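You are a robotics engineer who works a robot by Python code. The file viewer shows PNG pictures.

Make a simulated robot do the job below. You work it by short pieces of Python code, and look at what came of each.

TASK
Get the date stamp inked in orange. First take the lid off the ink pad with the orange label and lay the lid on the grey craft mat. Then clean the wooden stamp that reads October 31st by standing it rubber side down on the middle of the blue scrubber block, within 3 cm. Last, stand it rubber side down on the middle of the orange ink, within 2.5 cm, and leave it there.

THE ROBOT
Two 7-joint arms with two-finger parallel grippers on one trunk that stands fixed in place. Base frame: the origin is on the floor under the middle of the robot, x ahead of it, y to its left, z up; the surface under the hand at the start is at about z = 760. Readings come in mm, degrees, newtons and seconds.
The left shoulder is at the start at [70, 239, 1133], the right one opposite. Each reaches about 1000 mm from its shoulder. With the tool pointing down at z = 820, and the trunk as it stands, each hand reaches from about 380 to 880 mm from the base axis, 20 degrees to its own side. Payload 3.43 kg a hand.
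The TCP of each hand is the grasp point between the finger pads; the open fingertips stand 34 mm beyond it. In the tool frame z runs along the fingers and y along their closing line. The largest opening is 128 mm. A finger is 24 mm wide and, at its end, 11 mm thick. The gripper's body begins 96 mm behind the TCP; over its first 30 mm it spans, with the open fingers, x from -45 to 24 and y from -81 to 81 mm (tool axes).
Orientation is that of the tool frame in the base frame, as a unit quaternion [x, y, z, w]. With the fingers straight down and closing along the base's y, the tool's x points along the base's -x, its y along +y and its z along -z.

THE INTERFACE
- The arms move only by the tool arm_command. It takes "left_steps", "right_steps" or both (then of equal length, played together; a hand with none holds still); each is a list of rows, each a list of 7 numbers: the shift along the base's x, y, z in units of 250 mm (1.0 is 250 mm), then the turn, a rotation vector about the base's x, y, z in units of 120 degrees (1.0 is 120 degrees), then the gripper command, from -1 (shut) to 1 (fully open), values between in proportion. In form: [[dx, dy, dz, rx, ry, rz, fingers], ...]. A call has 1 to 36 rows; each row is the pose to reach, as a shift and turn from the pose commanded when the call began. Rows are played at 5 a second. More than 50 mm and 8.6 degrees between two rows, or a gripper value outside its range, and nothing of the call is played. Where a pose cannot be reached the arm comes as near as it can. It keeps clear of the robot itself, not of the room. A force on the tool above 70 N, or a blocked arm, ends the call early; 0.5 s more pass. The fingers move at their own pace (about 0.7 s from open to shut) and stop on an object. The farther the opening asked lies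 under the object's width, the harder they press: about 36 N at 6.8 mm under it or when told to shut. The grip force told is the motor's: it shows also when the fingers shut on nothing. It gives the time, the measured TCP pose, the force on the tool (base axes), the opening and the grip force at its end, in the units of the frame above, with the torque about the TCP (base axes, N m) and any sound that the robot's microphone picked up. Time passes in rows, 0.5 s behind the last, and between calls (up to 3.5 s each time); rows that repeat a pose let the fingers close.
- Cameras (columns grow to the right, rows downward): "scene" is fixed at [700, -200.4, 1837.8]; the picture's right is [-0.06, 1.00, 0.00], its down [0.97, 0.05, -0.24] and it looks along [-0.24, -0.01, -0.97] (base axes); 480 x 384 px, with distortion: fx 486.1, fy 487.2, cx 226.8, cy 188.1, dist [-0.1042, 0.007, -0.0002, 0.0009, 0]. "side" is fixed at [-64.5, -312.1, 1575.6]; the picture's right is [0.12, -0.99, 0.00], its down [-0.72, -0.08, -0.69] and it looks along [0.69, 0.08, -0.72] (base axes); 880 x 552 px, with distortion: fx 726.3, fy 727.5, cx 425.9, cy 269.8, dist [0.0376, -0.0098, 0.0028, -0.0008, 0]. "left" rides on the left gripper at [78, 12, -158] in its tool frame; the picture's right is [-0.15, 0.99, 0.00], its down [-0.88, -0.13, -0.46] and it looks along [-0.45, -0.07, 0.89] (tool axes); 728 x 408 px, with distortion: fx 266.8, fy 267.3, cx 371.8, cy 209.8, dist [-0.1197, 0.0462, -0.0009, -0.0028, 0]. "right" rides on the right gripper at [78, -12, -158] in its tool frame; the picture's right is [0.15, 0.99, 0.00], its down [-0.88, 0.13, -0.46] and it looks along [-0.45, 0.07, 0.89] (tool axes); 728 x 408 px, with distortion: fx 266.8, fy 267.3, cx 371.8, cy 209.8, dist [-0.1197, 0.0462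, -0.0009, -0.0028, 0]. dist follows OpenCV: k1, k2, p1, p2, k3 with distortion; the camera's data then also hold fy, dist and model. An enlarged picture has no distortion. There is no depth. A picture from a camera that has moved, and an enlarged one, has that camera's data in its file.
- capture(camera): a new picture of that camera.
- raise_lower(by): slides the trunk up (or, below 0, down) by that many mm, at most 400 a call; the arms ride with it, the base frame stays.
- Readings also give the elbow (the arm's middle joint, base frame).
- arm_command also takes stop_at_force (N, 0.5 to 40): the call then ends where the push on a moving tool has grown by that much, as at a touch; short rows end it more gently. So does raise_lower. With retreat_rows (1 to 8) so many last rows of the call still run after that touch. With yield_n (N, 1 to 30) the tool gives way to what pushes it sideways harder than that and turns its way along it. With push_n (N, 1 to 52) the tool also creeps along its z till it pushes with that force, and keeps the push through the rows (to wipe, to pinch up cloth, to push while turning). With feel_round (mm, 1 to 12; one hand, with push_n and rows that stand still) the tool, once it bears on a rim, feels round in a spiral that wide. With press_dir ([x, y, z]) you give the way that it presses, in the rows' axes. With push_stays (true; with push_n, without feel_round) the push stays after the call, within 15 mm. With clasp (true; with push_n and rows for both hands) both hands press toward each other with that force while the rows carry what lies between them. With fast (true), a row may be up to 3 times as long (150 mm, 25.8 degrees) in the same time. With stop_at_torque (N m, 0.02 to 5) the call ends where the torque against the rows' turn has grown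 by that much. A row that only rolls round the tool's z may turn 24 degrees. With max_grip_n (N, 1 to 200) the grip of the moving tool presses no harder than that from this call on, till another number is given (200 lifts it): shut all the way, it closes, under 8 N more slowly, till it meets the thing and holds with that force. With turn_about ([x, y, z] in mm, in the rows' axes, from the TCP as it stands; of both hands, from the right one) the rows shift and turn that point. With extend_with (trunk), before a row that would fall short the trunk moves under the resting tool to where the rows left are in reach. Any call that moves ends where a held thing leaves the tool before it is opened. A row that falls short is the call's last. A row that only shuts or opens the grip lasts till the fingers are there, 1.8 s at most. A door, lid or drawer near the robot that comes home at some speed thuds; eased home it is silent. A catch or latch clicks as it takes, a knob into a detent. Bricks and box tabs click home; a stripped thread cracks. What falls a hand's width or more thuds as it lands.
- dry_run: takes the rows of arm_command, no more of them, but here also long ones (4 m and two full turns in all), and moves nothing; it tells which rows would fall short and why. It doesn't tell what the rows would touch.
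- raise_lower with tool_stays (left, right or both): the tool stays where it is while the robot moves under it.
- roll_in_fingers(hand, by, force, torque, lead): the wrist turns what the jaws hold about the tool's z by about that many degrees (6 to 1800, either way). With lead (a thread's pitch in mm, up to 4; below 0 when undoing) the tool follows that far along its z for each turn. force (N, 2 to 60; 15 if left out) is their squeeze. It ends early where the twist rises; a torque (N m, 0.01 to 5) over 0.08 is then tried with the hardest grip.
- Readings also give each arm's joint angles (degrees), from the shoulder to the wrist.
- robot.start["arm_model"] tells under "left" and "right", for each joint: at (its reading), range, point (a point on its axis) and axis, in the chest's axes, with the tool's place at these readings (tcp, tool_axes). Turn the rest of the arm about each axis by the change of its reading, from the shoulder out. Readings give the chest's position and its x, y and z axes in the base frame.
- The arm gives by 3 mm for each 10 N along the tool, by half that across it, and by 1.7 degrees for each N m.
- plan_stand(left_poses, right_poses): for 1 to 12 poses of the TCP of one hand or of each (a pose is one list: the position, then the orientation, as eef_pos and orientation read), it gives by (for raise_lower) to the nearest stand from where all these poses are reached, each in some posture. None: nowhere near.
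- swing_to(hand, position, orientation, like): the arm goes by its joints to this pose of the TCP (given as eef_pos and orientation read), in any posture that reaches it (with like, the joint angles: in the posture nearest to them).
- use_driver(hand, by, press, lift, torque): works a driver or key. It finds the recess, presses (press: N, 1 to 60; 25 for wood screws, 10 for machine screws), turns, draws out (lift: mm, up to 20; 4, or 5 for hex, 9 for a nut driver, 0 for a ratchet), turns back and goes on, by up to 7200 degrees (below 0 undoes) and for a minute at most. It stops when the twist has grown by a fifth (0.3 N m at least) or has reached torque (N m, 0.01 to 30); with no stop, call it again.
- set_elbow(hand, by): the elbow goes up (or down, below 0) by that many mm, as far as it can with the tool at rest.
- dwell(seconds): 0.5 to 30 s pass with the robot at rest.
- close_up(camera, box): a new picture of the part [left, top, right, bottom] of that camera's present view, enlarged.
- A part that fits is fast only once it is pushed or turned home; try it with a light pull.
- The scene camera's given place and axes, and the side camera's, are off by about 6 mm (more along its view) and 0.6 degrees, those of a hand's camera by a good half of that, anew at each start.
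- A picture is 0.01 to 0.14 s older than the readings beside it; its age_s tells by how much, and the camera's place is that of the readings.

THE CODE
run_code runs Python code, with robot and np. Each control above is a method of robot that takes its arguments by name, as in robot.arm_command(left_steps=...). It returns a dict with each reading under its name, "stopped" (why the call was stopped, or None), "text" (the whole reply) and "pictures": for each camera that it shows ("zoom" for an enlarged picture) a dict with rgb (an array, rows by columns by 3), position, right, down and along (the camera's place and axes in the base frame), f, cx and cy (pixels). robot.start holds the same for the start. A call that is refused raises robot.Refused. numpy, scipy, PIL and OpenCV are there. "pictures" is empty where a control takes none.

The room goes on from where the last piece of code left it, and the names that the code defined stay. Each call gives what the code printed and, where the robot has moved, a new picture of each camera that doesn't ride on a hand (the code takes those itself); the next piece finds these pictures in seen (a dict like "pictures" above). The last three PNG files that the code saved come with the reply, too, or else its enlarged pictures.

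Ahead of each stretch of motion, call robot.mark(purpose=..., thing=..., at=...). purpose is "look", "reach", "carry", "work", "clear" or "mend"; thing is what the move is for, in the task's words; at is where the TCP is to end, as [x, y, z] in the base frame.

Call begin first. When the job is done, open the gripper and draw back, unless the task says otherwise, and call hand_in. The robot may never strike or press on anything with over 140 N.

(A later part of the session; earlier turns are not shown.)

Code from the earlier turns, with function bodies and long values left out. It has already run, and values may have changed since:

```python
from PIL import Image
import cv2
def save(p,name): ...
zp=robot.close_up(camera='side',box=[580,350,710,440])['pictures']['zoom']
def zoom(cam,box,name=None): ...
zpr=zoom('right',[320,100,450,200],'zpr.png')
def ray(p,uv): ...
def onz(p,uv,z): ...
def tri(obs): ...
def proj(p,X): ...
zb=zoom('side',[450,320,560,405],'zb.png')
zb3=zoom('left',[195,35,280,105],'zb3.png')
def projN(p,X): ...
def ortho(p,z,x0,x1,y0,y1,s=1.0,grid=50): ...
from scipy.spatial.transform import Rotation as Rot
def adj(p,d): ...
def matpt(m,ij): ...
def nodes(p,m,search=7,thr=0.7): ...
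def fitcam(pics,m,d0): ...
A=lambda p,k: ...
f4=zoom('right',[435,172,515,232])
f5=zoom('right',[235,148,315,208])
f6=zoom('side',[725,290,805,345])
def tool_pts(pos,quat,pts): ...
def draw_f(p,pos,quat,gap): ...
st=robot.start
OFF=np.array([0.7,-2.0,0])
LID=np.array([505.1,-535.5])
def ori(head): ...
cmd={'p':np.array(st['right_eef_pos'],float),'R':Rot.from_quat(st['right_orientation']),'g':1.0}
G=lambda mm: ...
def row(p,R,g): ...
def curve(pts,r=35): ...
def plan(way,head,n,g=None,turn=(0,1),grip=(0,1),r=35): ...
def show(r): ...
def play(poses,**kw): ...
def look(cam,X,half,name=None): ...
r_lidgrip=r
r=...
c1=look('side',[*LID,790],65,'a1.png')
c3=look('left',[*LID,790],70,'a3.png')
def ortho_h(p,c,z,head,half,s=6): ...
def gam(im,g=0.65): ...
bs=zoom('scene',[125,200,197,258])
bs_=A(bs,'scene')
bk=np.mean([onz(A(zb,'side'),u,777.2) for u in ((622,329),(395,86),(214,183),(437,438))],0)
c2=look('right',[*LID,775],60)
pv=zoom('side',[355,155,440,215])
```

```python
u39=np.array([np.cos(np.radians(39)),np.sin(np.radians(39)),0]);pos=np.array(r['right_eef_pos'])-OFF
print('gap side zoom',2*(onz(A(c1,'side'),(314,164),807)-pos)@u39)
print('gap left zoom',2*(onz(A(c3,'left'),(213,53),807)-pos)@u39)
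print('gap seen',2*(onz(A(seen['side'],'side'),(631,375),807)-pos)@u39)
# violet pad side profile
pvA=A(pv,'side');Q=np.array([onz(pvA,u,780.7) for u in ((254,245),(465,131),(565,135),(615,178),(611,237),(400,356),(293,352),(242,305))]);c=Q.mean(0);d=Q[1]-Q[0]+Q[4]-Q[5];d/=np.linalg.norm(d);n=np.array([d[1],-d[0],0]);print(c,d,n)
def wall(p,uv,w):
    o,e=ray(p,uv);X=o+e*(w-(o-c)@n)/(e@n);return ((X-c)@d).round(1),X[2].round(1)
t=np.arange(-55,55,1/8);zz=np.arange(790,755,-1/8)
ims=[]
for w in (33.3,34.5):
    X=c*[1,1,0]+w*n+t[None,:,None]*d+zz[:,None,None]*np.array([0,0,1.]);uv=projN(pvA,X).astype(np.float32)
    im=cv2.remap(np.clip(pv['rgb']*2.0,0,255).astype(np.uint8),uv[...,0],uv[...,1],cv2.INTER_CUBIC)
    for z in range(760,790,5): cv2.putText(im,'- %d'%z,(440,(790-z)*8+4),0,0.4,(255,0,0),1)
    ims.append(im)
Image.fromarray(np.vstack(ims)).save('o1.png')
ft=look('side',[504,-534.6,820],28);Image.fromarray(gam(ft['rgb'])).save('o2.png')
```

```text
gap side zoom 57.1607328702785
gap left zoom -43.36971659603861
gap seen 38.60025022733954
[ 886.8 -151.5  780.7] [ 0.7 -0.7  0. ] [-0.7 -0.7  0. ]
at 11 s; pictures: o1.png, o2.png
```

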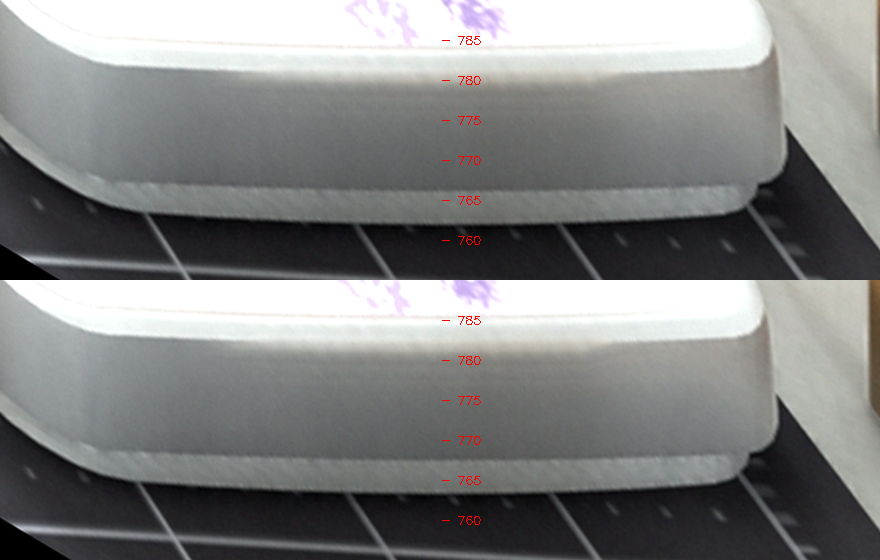

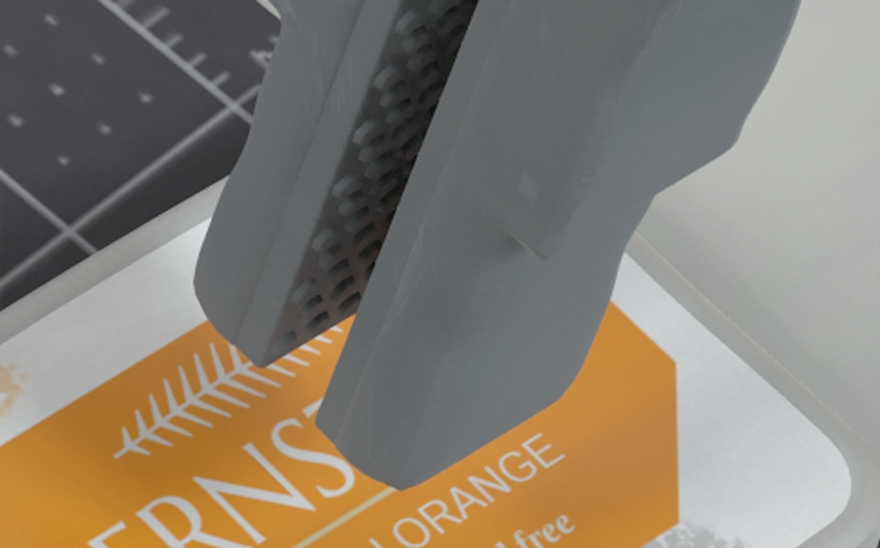

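```python
LID=np.array([505.5,-535.2])
robot.mark(purpose='mend',thing='lid of the ink pad with the orange label',at=[505.5,-535.2,799.8])
g=G(88);first=(cmd['p'],cmd['R'],g);cmd['g']=g
r=play([first]+plan([[507.0,-536.2,799.3]],39,7))
c1=look('side',[*LID,775],55);c3=look('left',[*LID,775],70)
pos=np.array(r['right_eef_pos'])-OFF
Image.fromarray(draw_f(A(c1,'side'),pos,r['right_orientation'],r['right_finger_gap'])).save('o1.png')
Image.fromarray(draw_f(A(c3,'left'),pos,r['right_orientation'],r['right_finger_gap'])).save('o2.png')
```

```text
{'stopped': None, 'time_s': 13.1, 'right_eef_pos': [506.6, -533.7, 800.8], 'right_orientation': [0.429, 0.903, 0.001, -0.001], 'right_ft_force': [0.0, 0.4, 0.9], 'right_torque': [-0.02, 0.01, -0.02], 'right_finger_gap': 88.5, 'right_grasp_force': 0.1, 'right_joint angles': [41.1, 73.2, -43.7, 103.3, 77.4, -91.5, 75.5], 'right_elbow': [182.9, -642.9, 1039.7], "right joints allow a turn about the tool's z of": [100.0, -240.0], 'chest position': [4.6, -3.1, 1132.9]}
["right joints allow a turn about the tool's z of: [100.0, -240.0]"]
at 13 s; pictures: scene, side, o1.png, o2.png
```

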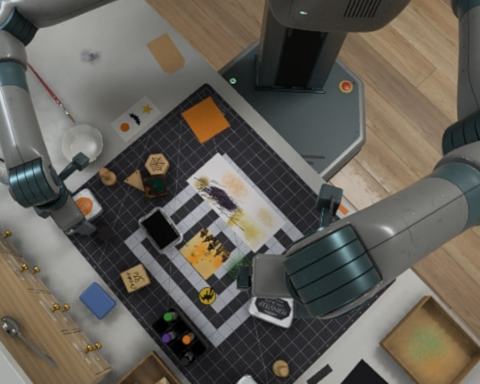

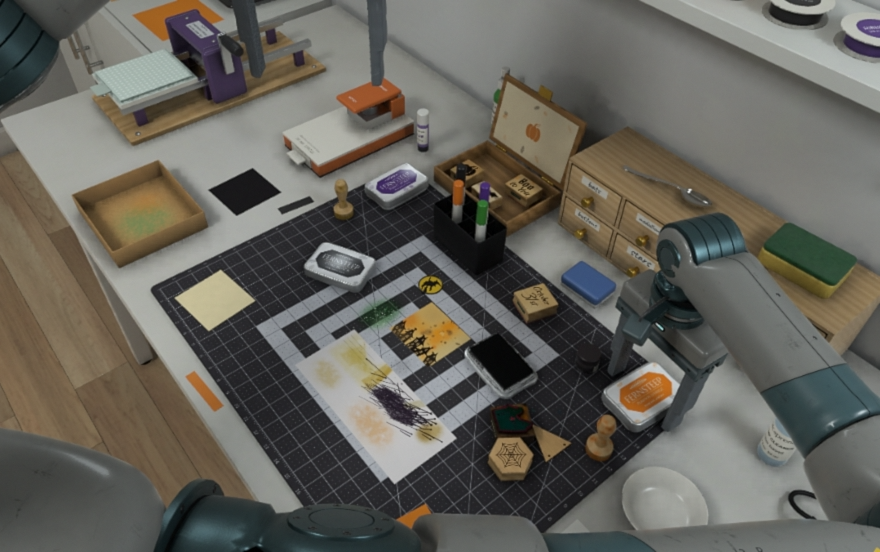

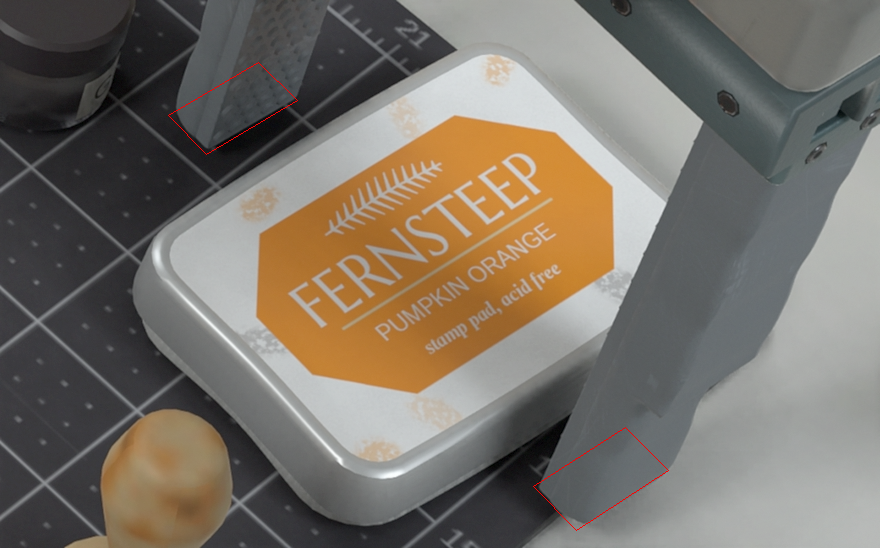

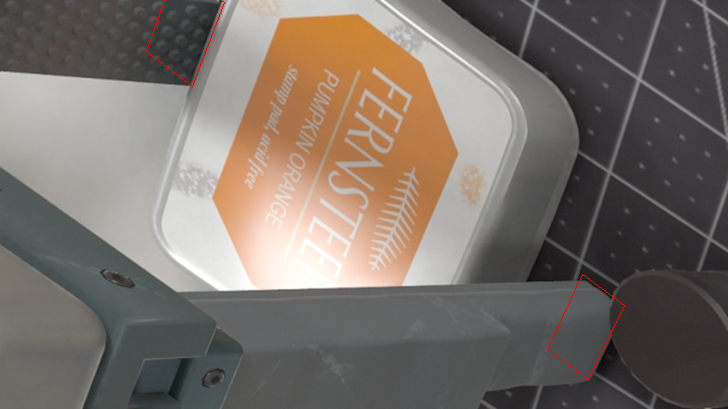

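```python
r=play([(cmd['p']-1.8*u39+[0,0,-1.0],cmd['R'],-1.0)],max_grip_n=6)
c1=look('side',[*LID,775],55);c2=look('right',[*LID,775],50)
pos=np.array(r['right_eef_pos'])-OFF
Image.fromarray(draw_f(A(c1,'side'),pos,r['right_orientation'],r['right_finger_gap'])).save('o1.png')
Image.fromarray(gam(c2['rgb'])).save('o2.png')
```

```text
{'stopped': None, 'time_s': 14.9, 'right_eef_pos': [505.6, -535.3, 799.4], 'right_orientation': [0.43, 0.903, 0.0, 0.0], 'right_ft_force': [0.4, -0.9, 1.5], 'right_torque': [0.05, 0.02, 0.02], 'right_finger_gap': 65.9, 'right_grasp_force': 6.3, 'right_joint angles': [40.7, 73.4, -43.7, 103.5, 77.2, -91.1, 75.5], 'right_elbow': [185.0, -643.3, 1038.4], "right joints allow a turn about the tool's z of": [100.0, -240.0], 'chest position': [4.4, -3.1, 1132.9]}
["right joints allow a turn about the tool's z of: [100.0, -240.0]"]
at 15 s; pictures: scene, side, o1.png, o2.png
```

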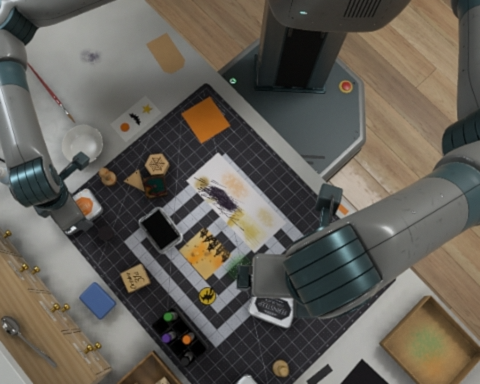

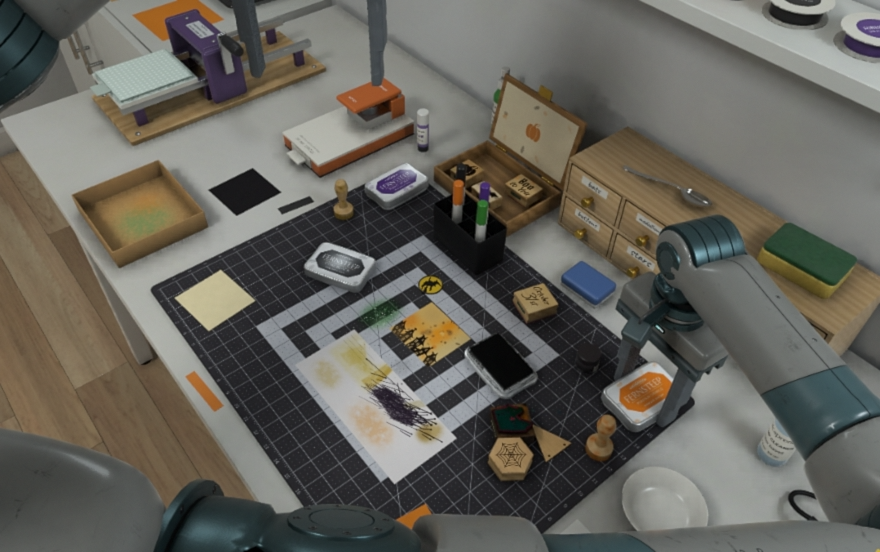

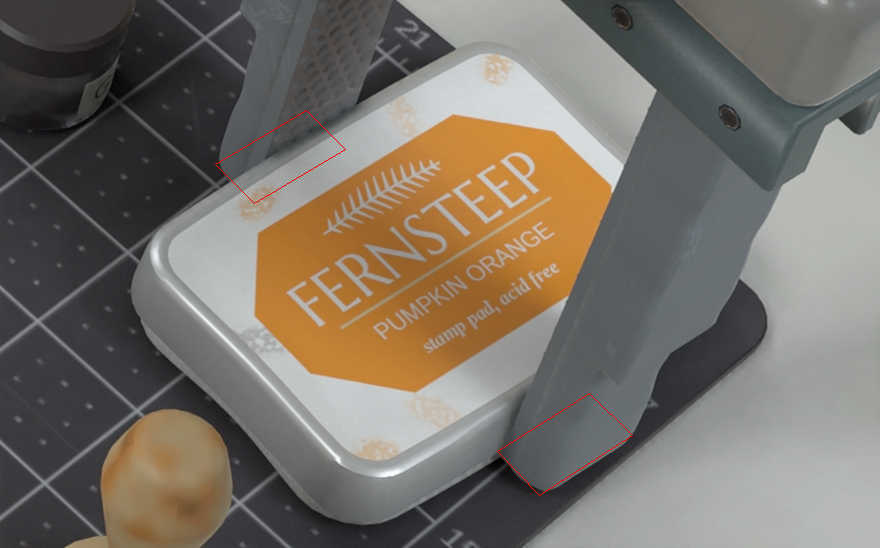

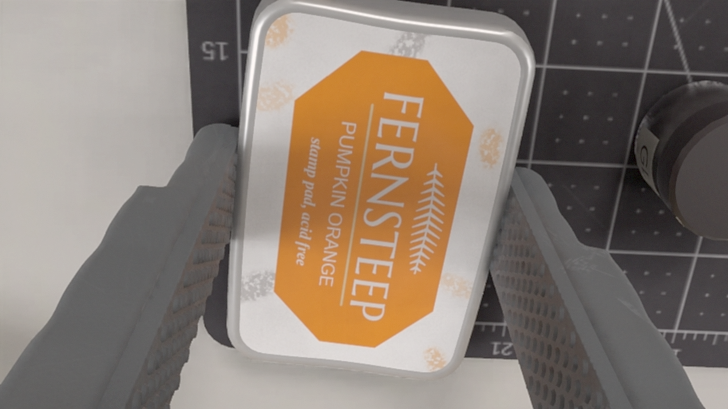

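```python
robot.mark(purpose='carry',thing='lid of the ink pad with the orange label',at=[505.5,-535.2,807.5])
box_s=[590,360,700,436]
b0=zoom('side',box_s);br0=zoom('right',[270,110,480,290])
r=play(plan([cmd['p']+[0,0,9]],39,4))
b1=zoom('side',box_s);br1=zoom('right',[270,110,480,290]);c3=look('left',[*LID,775],70)
Image.fromarray(gam(np.vstack([b0['rgb'],b1['rgb']]))).save('o1.png')
Image.fromarray(gam(np.vstack([br0['rgb'],br1['rgb']]))).save('o2.png')
Image.fromarray(gam(c3['rgb'])).save('o3.png')
```

```text
{'stopped': None, 'time_s': 16.2, 'right_eef_pos': [504.4, -536.3, 808.0], 'right_orientation': [0.43, 0.903, 0.001, 0.0], 'right_ft_force': [-0.1, 0.4, -0.1], 'right_torque': [0.01, -0.01, 0.03], 'right_finger_gap': 65.9, 'right_grasp_force': 5.8, 'right_joint angles': [41.2, 73.8, -43.3, 103.8, 77.9, -91.8, 75.5], 'right_elbow': [181.0, -646.2, 1041.7], "right joints allow a turn about the tool's z of": [100.0, -240.0], 'chest position': [4.7, -3.1, 1132.9]}
["right joints allow a turn about the tool's z of: [100.0, -240.0]"]
at 16 s; pictures: scene, side, o1.png, o2.png, o3.png
```

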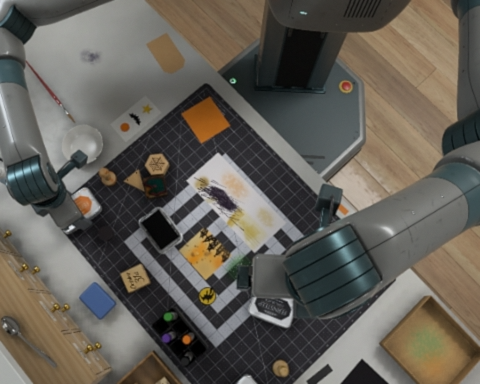

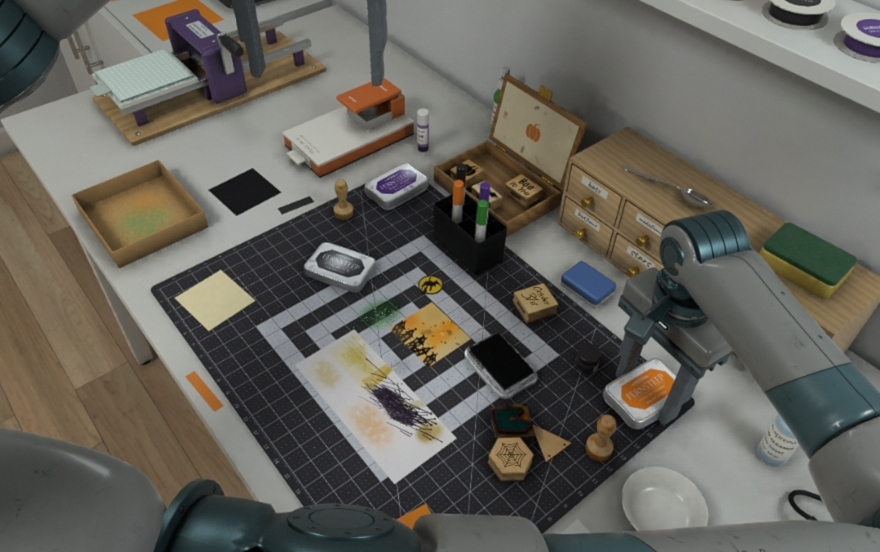

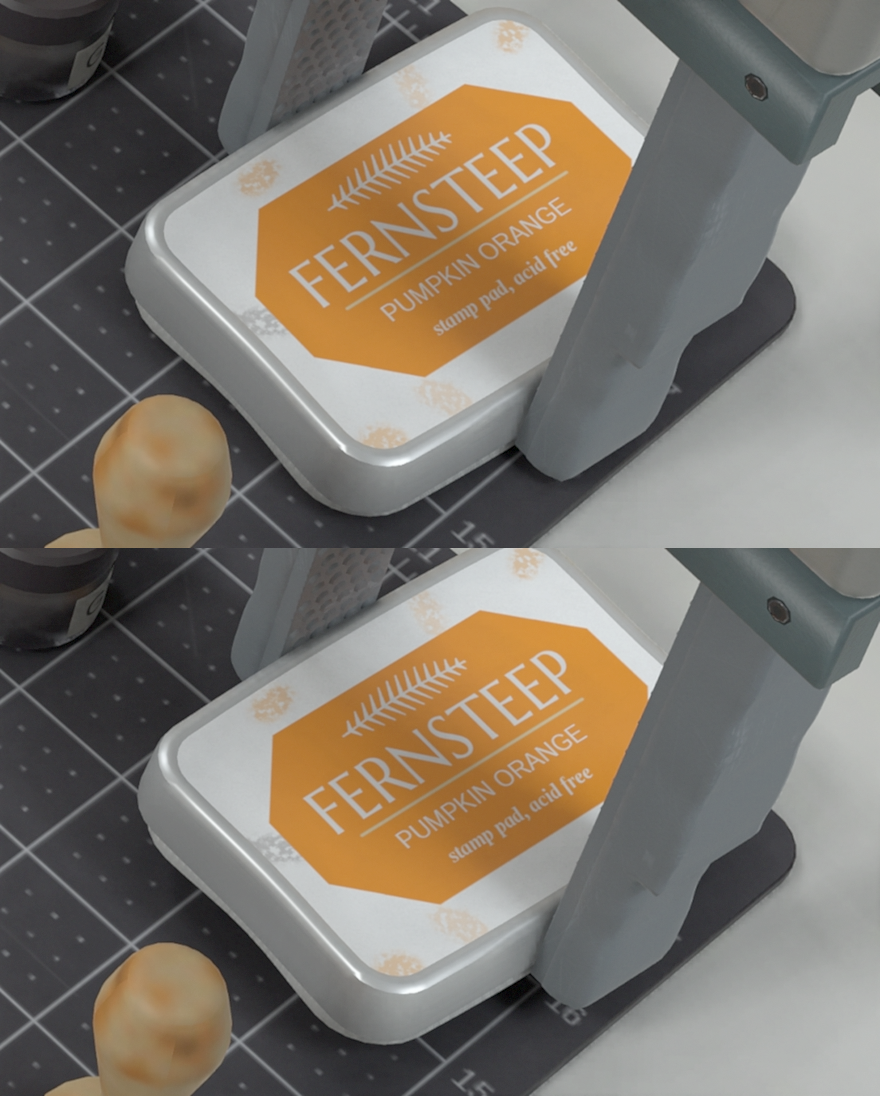

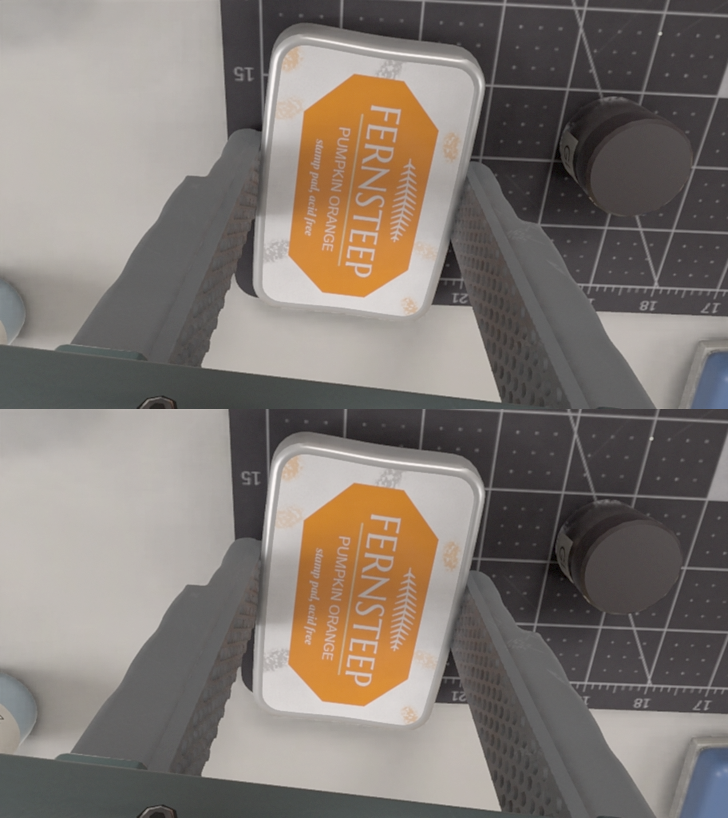

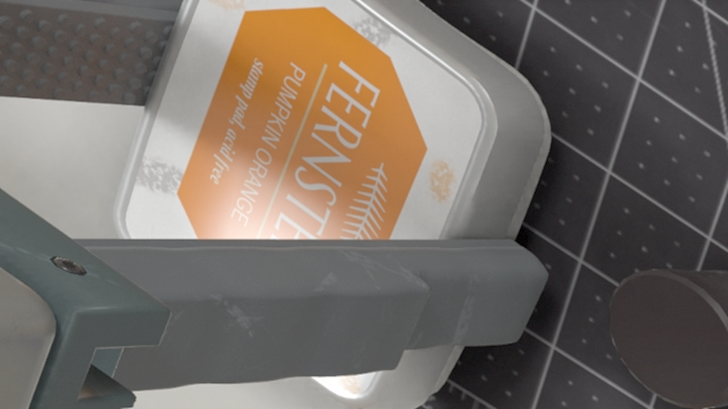

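```python
b2=zoom('side',[612,395,672,433]);br2=zoom('right',[270,110,480,290])
Image.fromarray(np.clip(b2['rgb']*1.8,0,255).astype(np.uint8)).save('o1.png')
def octa(p):
    hsv=cv2.cvtColor(np.ascontiguousarray(p['rgb']).astype(np.uint8),cv2.COLOR_RGB2HSV);m=((hsv[...,0]>5)&(hsv[...,0]<22)&(hsv[...,1]>150)&(hsv[...,2]>70)).astype(np.uint8)
    c=max(cv2.findContours(m,cv2.RETR_EXTERNAL,cv2.CHAIN_APPROX_NONE)[0],key=cv2.contourArea);M=cv2.moments(cv2.convexHull(c));return round(M['m10']/M['m00'],1),round(M['m01']/M['m00'],1),round(M['m00']**.5,1)
print(octa(br0),octa(br1),octa(br2))
b3=zoom('scene',[68,195,112,238]);Image.fromarray(gam(b3['rgb'])).save('o2.png')
b4=zoom('left',[138,45,178,85]);Image.fromarray(gam(b4['rgb'])).save('o3.png')
```

```text
(360.3, 184.6, 157.7) (360.1, 184.5, 157.7) (360.2, 184.5, 157.6)
at 16 s; pictures: o1.png, o2.png, o3.png
```

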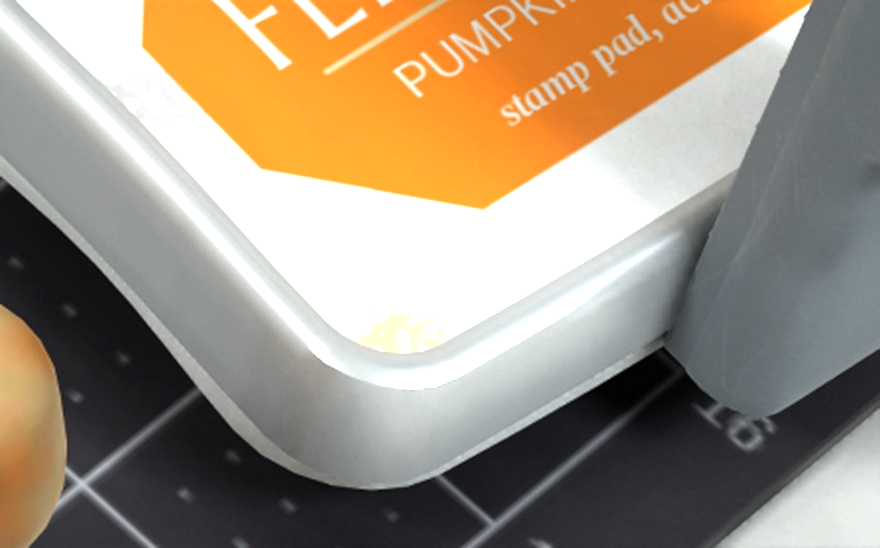

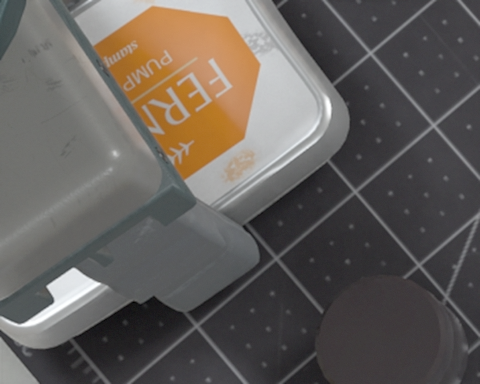

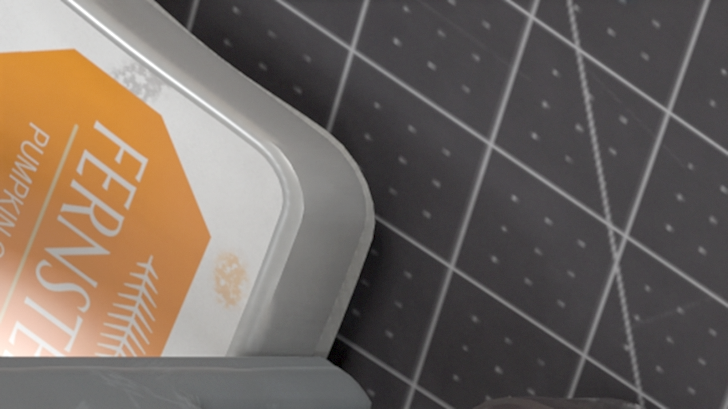

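```python
robot.mark(purpose='mend',thing='lid of the ink pad with the orange label',at=[505.5,-535.2,802.4])
xy=cmd['p'][:2].copy()
r=play(plan([[*xy,798.4]],39,3)+[(np.r_[xy,798.4],cmd['R'],G(75)),(np.r_[xy,801.8],cmd['R'],G(75))])
r=play([(np.r_[xy,801.8+np.clip(802.4-r['right_eef_pos'][2],-1,1)*0.6],cmd['R'],-1.0)],max_grip_n=6)
br0=zoom('right',[270,110,480,290])
robot.mark(purpose='carry',thing='lid of the ink pad with the orange label',at=[505.5,-535.2,811.5])
r=play(plan([cmd['p']+[0,0,9]],39,4))
b1=zoom('side',box_s);br1=zoom('right',[270,110,480,290]);c3=look('left',[*LID,775],70)
print(octa(br0),octa(br1))
Image.fromarray(gam(b1['rgb'])).save('o1.png')
Image.fromarray(gam(np.vstack([br0['rgb'],br1['rgb']]))).save('o2.png')
Image.fromarray(gam(c3['rgb'])).save('o3.png')
```

```text
{'stopped': None, 'time_s': 18.1, 'right_eef_pos': [506.4, -535.7, 801.7], 'right_orientation': [0.431, 0.902, 0.002, -0.002], 'right_ft_force': [0.5, 0.5, -0.8], 'right_torque': [0.02, 0.0, -0.03], 'right_finger_gap': 75.2, 'right_grasp_force': 0.2, 'right_joint angles': [40.9, 73.4, -43.4, 103.2, 77.5, -91.4, 75.2], 'right_elbow': [181.8, -642.0, 1036.7], "right joints allow a turn about the tool's z of": [100.0, -240.0], 'chest position': [4.7, -3.1, 1132.9]}
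["right joints allow a turn about the tool's z of: [100.0, -240.0]"]
{'stopped': None, 'time_s': 19.6, 'right_eef_pos': [506.1, -535.6, 803.6], 'right_orientation': [0.431, 0.903, -0.002, -0.001], 'right_ft_force': [0.5, 0.2, 0.5], 'right_torque': [0.01, -0.04, 0.0], 'right_finger_gap': 66.0, 'right_grasp_force': 7.0, 'right_joint angles': [41.1, 73.2, -43.5, 103.3, 77.3, -91.9, 75.4], 'right_elbow': [183.3, -642.9, 1037.7], "right joints allow a turn about the tool's z of": [100.0, -240.0], 'chest position': [4.6, -3.0, 1132.9]}
["right joints allow a turn about the tool's z of: [100.0, -240.0]"]
{'stopped': None, 'time_s': 20.8, 'right_eef_pos': [505.8, -536.3, 812.2], 'right_orientation': [0.431, 0.903, -0.001, -0.002], 'right_ft_force': [-0.4, 0.4, -0.4], 'right_torque': [-0.02, 0.0, -0.04], 'right_finger_gap': 66.0, 'right_grasp_force': 7.1, 'right_joint angles': [41.8, 73.5, -43.0, 103.5, 78.0, -92.9, 75.4], 'right_elbow': [182.9, -643.2, 1040.1], "right joints allow a turn about the tool's z of": [100.0, -240.0], 'chest position': [4.7, -3.1, 1132.9]}
["right joints allow a turn about the tool's z of: [100.0, -240.0]"]
(360.2, 178.9, 155.5) (360.2, 178.9, 155.4)
at 21 s; pictures: scene, side, o1.png, o2.png, o3.png
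```

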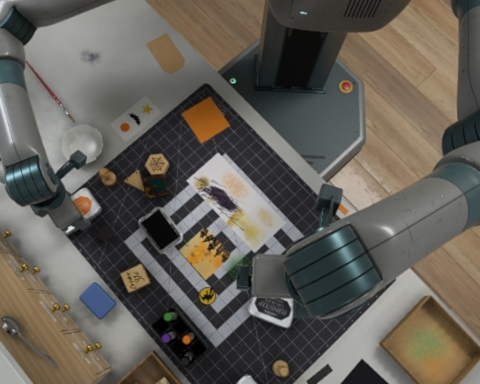

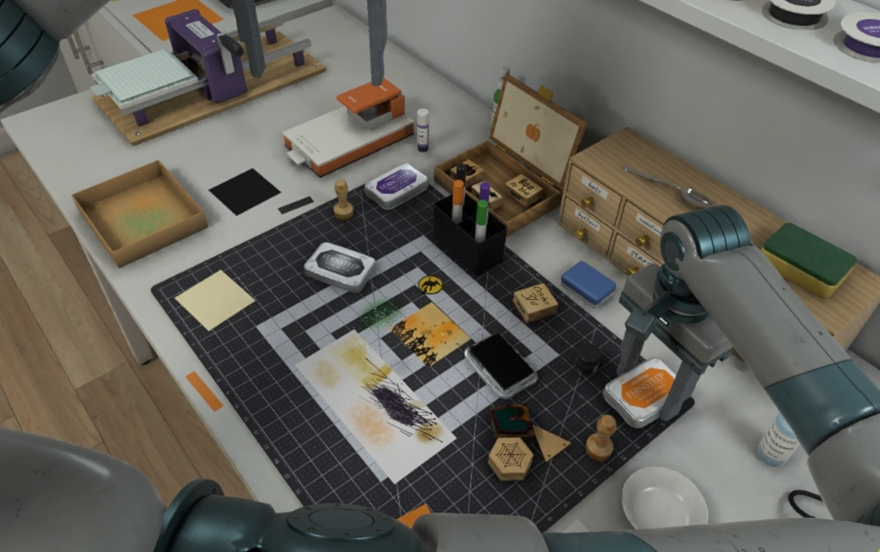

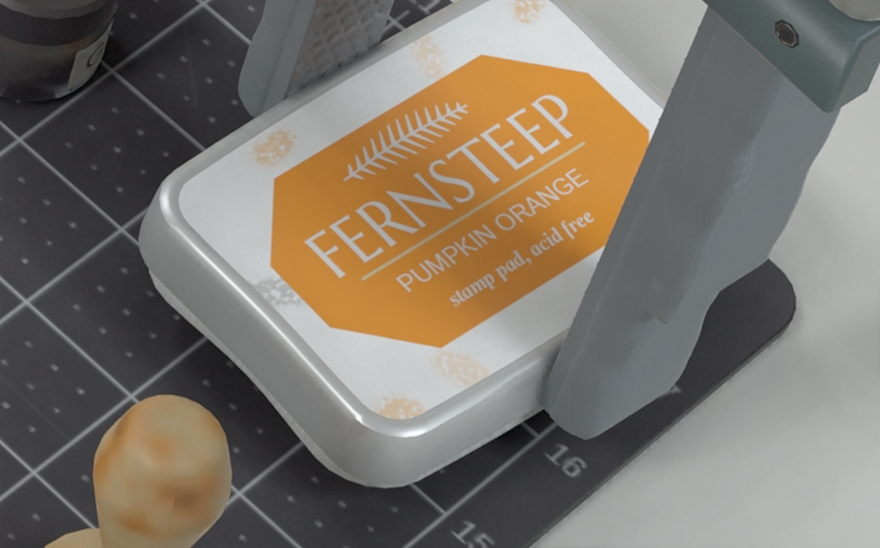

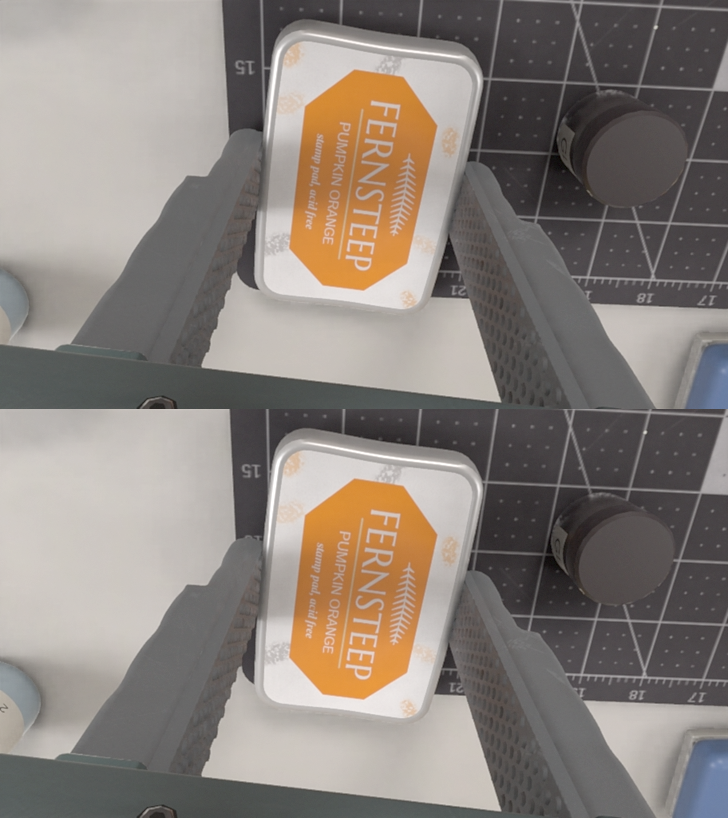

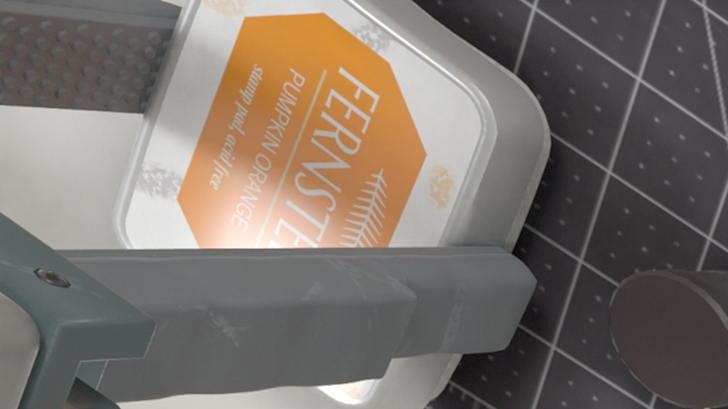

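```python
robot.mark(purpose='mend',thing='lid of the ink pad with the orange label',at=[505.5,-535.2,808.3])
xy=cmd['p'][:2].copy();z0=cmd['p'][2]-9
r=play(plan([[*xy,z0]],39,3)+[(np.r_[xy,z0],cmd['R'],G(75))]*2+[(np.r_[xy,z0+5],cmd['R'],G(75))])
r=play([(cmd['p'],cmd['R'],-1.0)],max_grip_n=6)
br0=zoom('right',[270,110,480,290])
if r['right_finger_gap']>55:
    robot.mark(purpose='carry',thing='lid of the ink pad with the orange label',at=[505.5,-535.2,817.3])
    r=play(plan([cmd['p']+[0,0,9]],39,4))
b1=zoom('side',box_s);br1=zoom('right',[270,110,480,290]);c3=look('left',[*LID,775],70)
print(octa(br0),octa(br1))
Image.fromarray(gam(b1['rgb'])).save('o1.png')
Image.fromarray(gam(np.vstack([br0['rgb'],br1['rgb']]))).save('o2.png')
Image.fromarray(gam(c3['rgb'])).save('o3.png')
```

```text
{'stopped': None, 'time_s': 22.6, 'right_eef_pos': [506.3, -535.4, 808.0], 'right_orientation': [0.43, 0.903, 0.001, 0.001], 'right_ft_force': [-0.2, 0.6, -0.7], 'right_torque': [0.0, 0.03, 0.0], 'right_finger_gap': 75.0, 'right_grasp_force': 0.1, 'right_joint angles': [41.2, 73.6, -43.0, 103.7, 77.7, -92.0, 75.5], 'right_elbow': [184.4, -642.2, 1044.0], "right joints allow a turn about the tool's z of": [100.0, -240.0], 'chest position': [4.7, -3.1, 1132.9]}
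["right joints allow a turn about the tool's z of: [100.0, -240.0]"]
{'stopped': None, 'time_s': 24.4, 'right_eef_pos': [506.2, -535.7, 808.0], 'right_orientation': [0.43, 0.903, 0.001, -0.001], 'right_ft_force': [-0.1, 0.0, 0.6], 'right_mean force': [0.12, -0.17, 0.32], 'right_torque': [0.06, -0.03, 0.03], 'right_finger_gap': 66.1, 'right_grasp_force': 7.4, 'right_joint angles': [41.2, 73.5, -43.0, 103.5, 77.8, -92.2, 75.3], 'right_elbow': [183.0, -641.4, 1040.8], "right joints allow a turn about the tool's z of": [100.0, -240.0], 'chest position': [4.6, -3.0, 1132.9]}
["right joints allow a turn about the tool's z of: [100.0, -240.0]"]
{'stopped': None, 'time_s': 25.5, 'right_eef_pos': [504.9, -536.5, 814.3], 'right_orientation': [0.43, 0.903, 0.001, -0.001], 'right_ft_force': [-0.1, -0.3, -1.1], 'right_torque': [-0.04, 0.02, 0.01], 'right_finger_gap': 66.1, 'right_grasp_force': 7.6, 'right_joint angles': [41.8, 73.7, -42.7, 103.8, 78.1, -92.9, 75.4], 'right_elbow': [181.9, -641.5, 1043.4], "right joints allow a turn about the tool's z of": [100.0, -240.0], 'chest position': [4.7, -3.1, 1132.9]}
["right joints allow a turn about the tool's z of: [100.0, -240.0]"]
(359.7, 175.5, 151.6) (359.7, 175.5, 151.6)
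at 25 s; pictures: scene, side, o1.png, o2.png, o3.png
```

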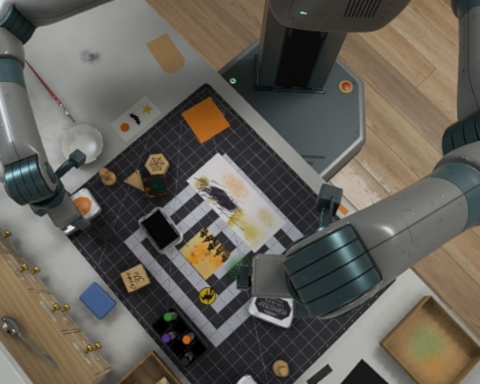

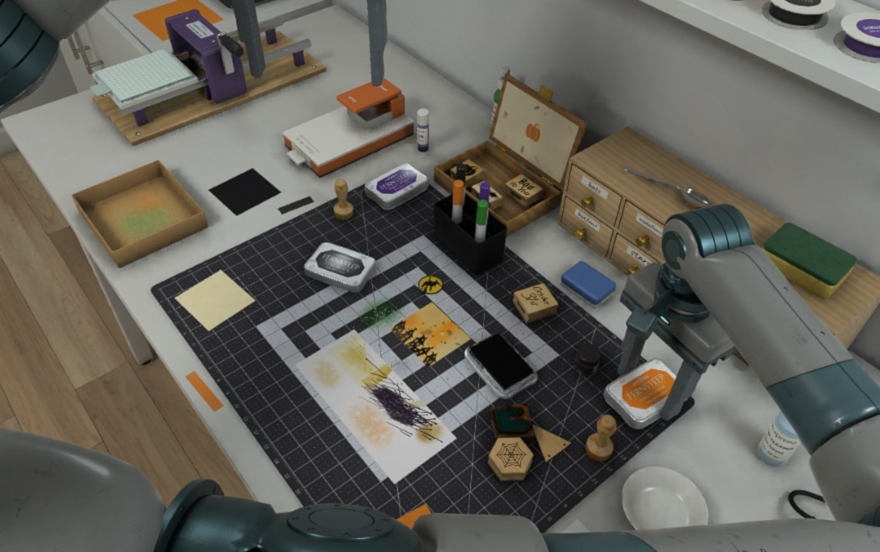

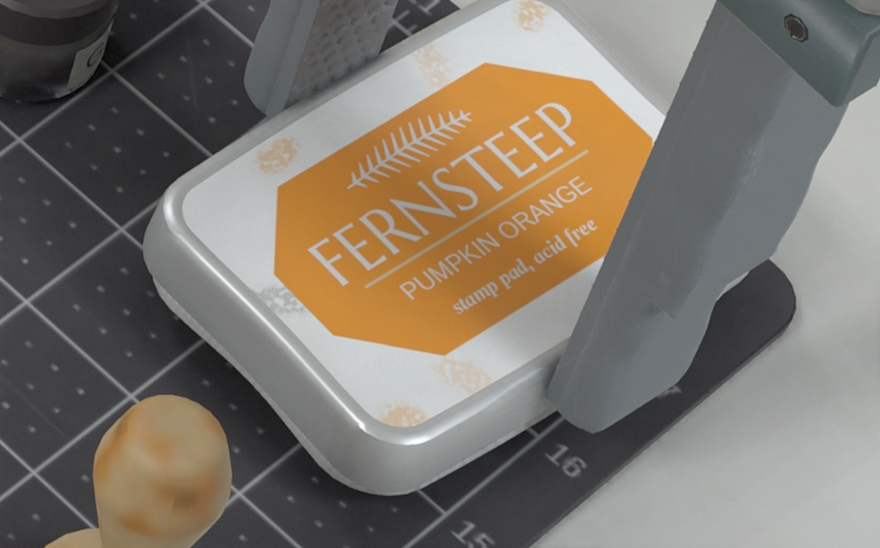

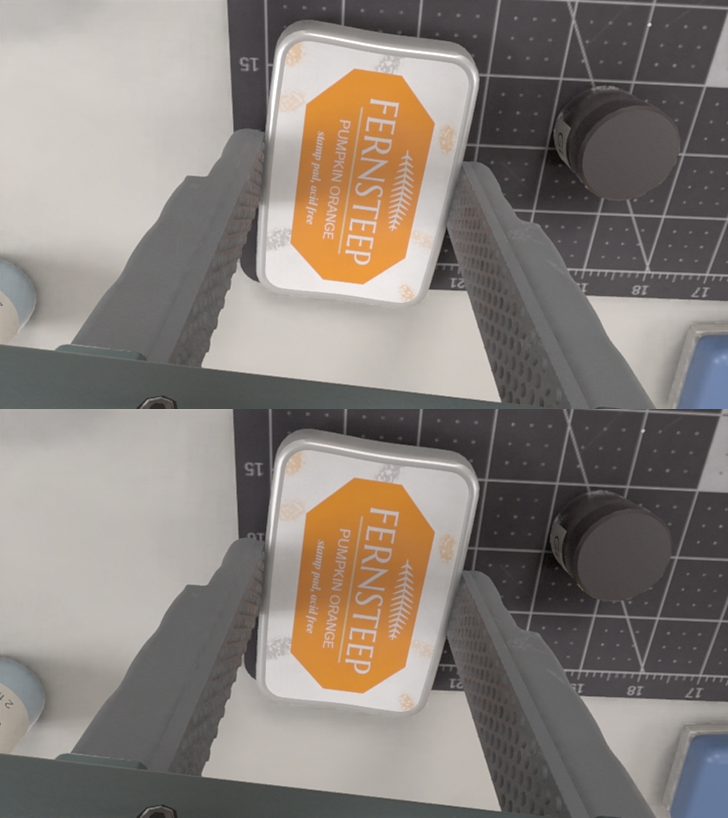

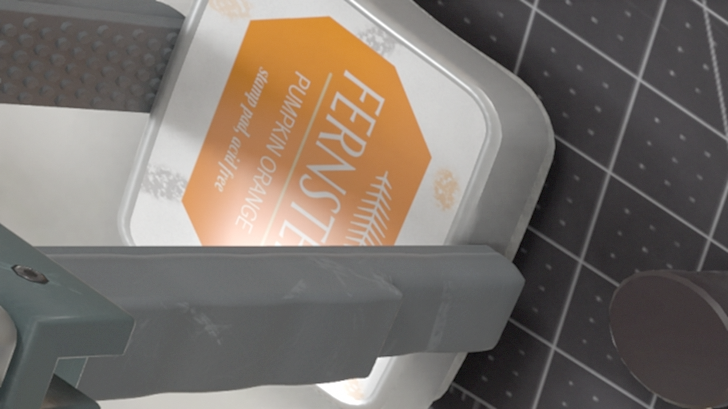

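```python
def lidpose(p,z):
    hsv=cv2.cvtColor(np.ascontiguousarray(p['rgb']).astype(np.uint8),cv2.COLOR_RGB2HSV)
    return hsv
ref=ortho_h(A(zp,'side'),[504.4,-533.5],780.7,39,65,8)
def align(p,z):
    im=ortho_h(A(p,'side'),[504.4,-533.5],z,39,65,8)
    f=lambda a:cv2.GaussianBlur(a[...,2].astype(np.float32),(0,0),3)
    m=np.zeros(ref.shape[:2],np.uint8);m[170:560,330:740]=1
    W=np.eye(2,3,dtype=np.float32)
    cc,W=cv2.findTransformECC(f(ref),f(im),W,cv2.MOTION_EUCLIDEAN,(3,200,1e-7),m,5)
    print(round(cc,3),np.round(W,4).tolist())
    return cv2.warpAffine(im,W,ref.shape[1::-1],flags=cv2.INTER_CUBIC|cv2.WARP_INVERSE_MAP)
ims=[ref,align(b0,780.7),align(b1,787.0)]
Image.fromarray(np.clip(np.vstack([cv2.resize(i[20:200,180:800],None,fx=1.8,fy=1.8,interpolation=cv2.INTER_CUBIC) for i in ims])*2.0,0,255).astype(np.uint8)).save('o1.png')
for i in ims: print(i[40:66,500:560,1].mean(1).round(0))
for i in ims: print(i[150:300,196:222,1].mean(0).round(0))
```

```text
0.971 [[1.0, 0.005799999926239252, 4.452600002288818], [-0.005799999926239252, 1.0, 3.4909000396728516]]
0.972 [[1.0, 0.000699999975040555, -0.420199990272522], [-0.000699999975040555, 1.0, 17.098800659179688]]
[52. 20. 20. 19. 19. 16. 16. 16. 16. 16. 17. 22. 31. 41. 51. 63. 74. 81.
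 85. 86. 86. 88. 90. 89. 84. 78.]
[40. 19. 21. 21. 18. 16. 16. 17. 16. 17. 20. 27. 36. 47. 58. 70. 79. 84.
 85. 85. 86. 87. 87. 84. 78. 74.]
[ 14.  13.  13.  13.  13.  13.  13.  13.  13.  16.  23.  34.  48.  62.
  75.  85.  91.  93.  94.  95.  96. 100.  97. 102.  88.  80.]
[26. 25. 24. 24. 23. 22. 22. 21. 22. 27. 36. 49. 62. 74. 84. 93. 99. 99.
 95. 90. 86. 85. 85. 86. 88. 89.]
[21. 21. 20. 20. 20. 19. 19. 18. 19. 22. 31. 43. 55. 66. 76. 86. 92. 93.
 89. 85. 82. 81. 81. 82. 84. 84.]
[ 15.  15.  15.  15.  14.  14.  14.  13.  17.  27.  42.  58.  72.  84.
  96. 105. 108. 106. 101.  97.  95.  94.  95.  97.  98.  98.]
at 25 s; pictures: o1.png
```

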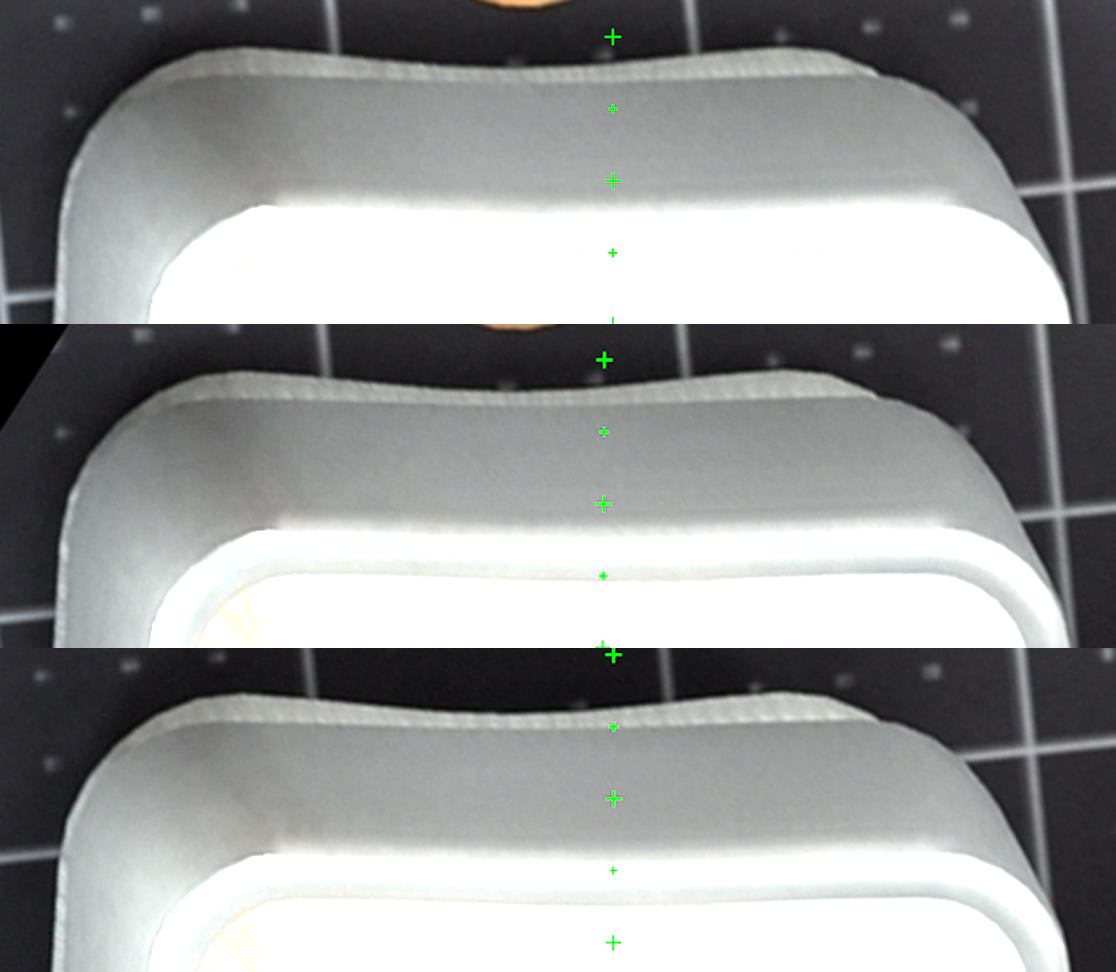

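```python
def rect_plane(p,o,a,b,ra,rb,s=8):
    ta=np.arange(*ra,1/s);tb=np.arange(*rb,1/s)
    X=np.array(o,float)+ta[None,:,None]*np.array(a,float)+tb[:,None,None]*np.array(b,float);uv=projN(p,X).astype(np.float32)
    im=gam(cv2.remap(np.ascontiguousarray(p['rgb']).astype(np.uint8),uv[...,0],uv[...,1],cv2.INTER_CUBIC))
    return im
p0=np.array(st['right_eef_pos'])-OFF
ims=[]
for f,k,sg in ((f6,'side',-1),(f5,'right',-1),(f4,'right',1)):
    im=rect_plane(A(f,k),p0+[0,sg*64.3,0],[0,0,1],[1,0,0],(-40,50),(-18,18),8)
    for x in (-12,12): im[(x+18)*8,::4]=(255,0,0)
    im[::4,48]=(255,0,0);ims.append(im)
Image.fromarray(np.vstack(ims)).save('o1.png')
def oriL(head):
    a=np.radians(head);z=np.array([np.cos(a),np.sin(a),0]);x=np.array([0,0,1.]);return Rot.from_matrix(np.stack([x,np.cross(z,x),z],1))
cmdL={'p':np.array(st['left_eef_pos'],float),'R':Rot.from_quat(st['left_orientation']),'g':1.0}
def rowH(c,p,R,g): return [float(x) for x in (*((np.array(p)-c['p'])/250),*(np.degrees((R*c['R'].inv()).as_rotvec())/120),g)]
def planH(c0,way,R1,n,g=None,turn=(0,1),grip=(0,1),r=35):
    c,s=curve([c0['p']]+way,r);rv=(R1*c0['R'].inv()).as_rotvec();g=c0['g'] if g is None else g
    ease=lambda t:0.5-0.5*np.cos(np.pi*np.clip(t,0,1));out=[]
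    def trap(t,a=0.2):
        t=float(np.clip(t,0,1));v=1/(1-a)
        return v*t*t/(2*a) if t<a else (1-v*(1-t)**2/(2*a) if t>1-a else v*(t-a/2))
    for t in np.arange(1,n+1)/n:
        p=np.array([np.interp(ease(t)*s[-1],s,c[:,k]) for k in range(3)])
        out.append((p,Rot.from_rotvec(rv*trap((t-turn[0])/(turn[1]-turn[0])))*c0['R'],c0['g']+(g-c0['g'])*float(np.clip((t-grip[0])/(grip[1]-grip[0]),0,1))))
    return out
for M,h in (([450,-300],-51),([470,-290],-51),([470,-280],-65),([450,-260],-80)):
    d=np.array([np.cos(np.radians(h)),np.sin(np.radians(h))]);T=np.array(M)-22*d
    pl=planH(cmdL,[[*T,930],[*T,845]],oriL(h),28,g=G(92),turn=(0,0.9),r=80)
    print(M,h,np.degrees((oriL(h)*cmdL['R'].inv()).magnitude()).round(),robot.dry_run(left_steps=[rowH(cmdL,*q) for q in pl])['text'])
```

```text
[450, -300] -51 145.0 left hand would fall short: row 21, 22, 23, 24, 25, 26, 27, 28 (row 21: the arm would meet the robot's body; short by 9.0 mm and 3.0 degrees; another posture of the arm reaches the last pose; with extend_with the robot looks for a place from which the rows are in reach)
[470, -290] -51 145.0 left hand would fall short: row 22, 23, 24, 25, 26, 27, 28 (row 22: the arm would meet the robot's body; short by 13.0 mm and 4.0 degrees; another posture of the arm reaches the last pose; with extend_with the robot looks for a place from which the rows are in reach)
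[470, -280] -65 135.0 every row is in reach
[450, -260] -80 126.0 every row is in reach
at 25 s; pictures: scene, side, o1.png
```

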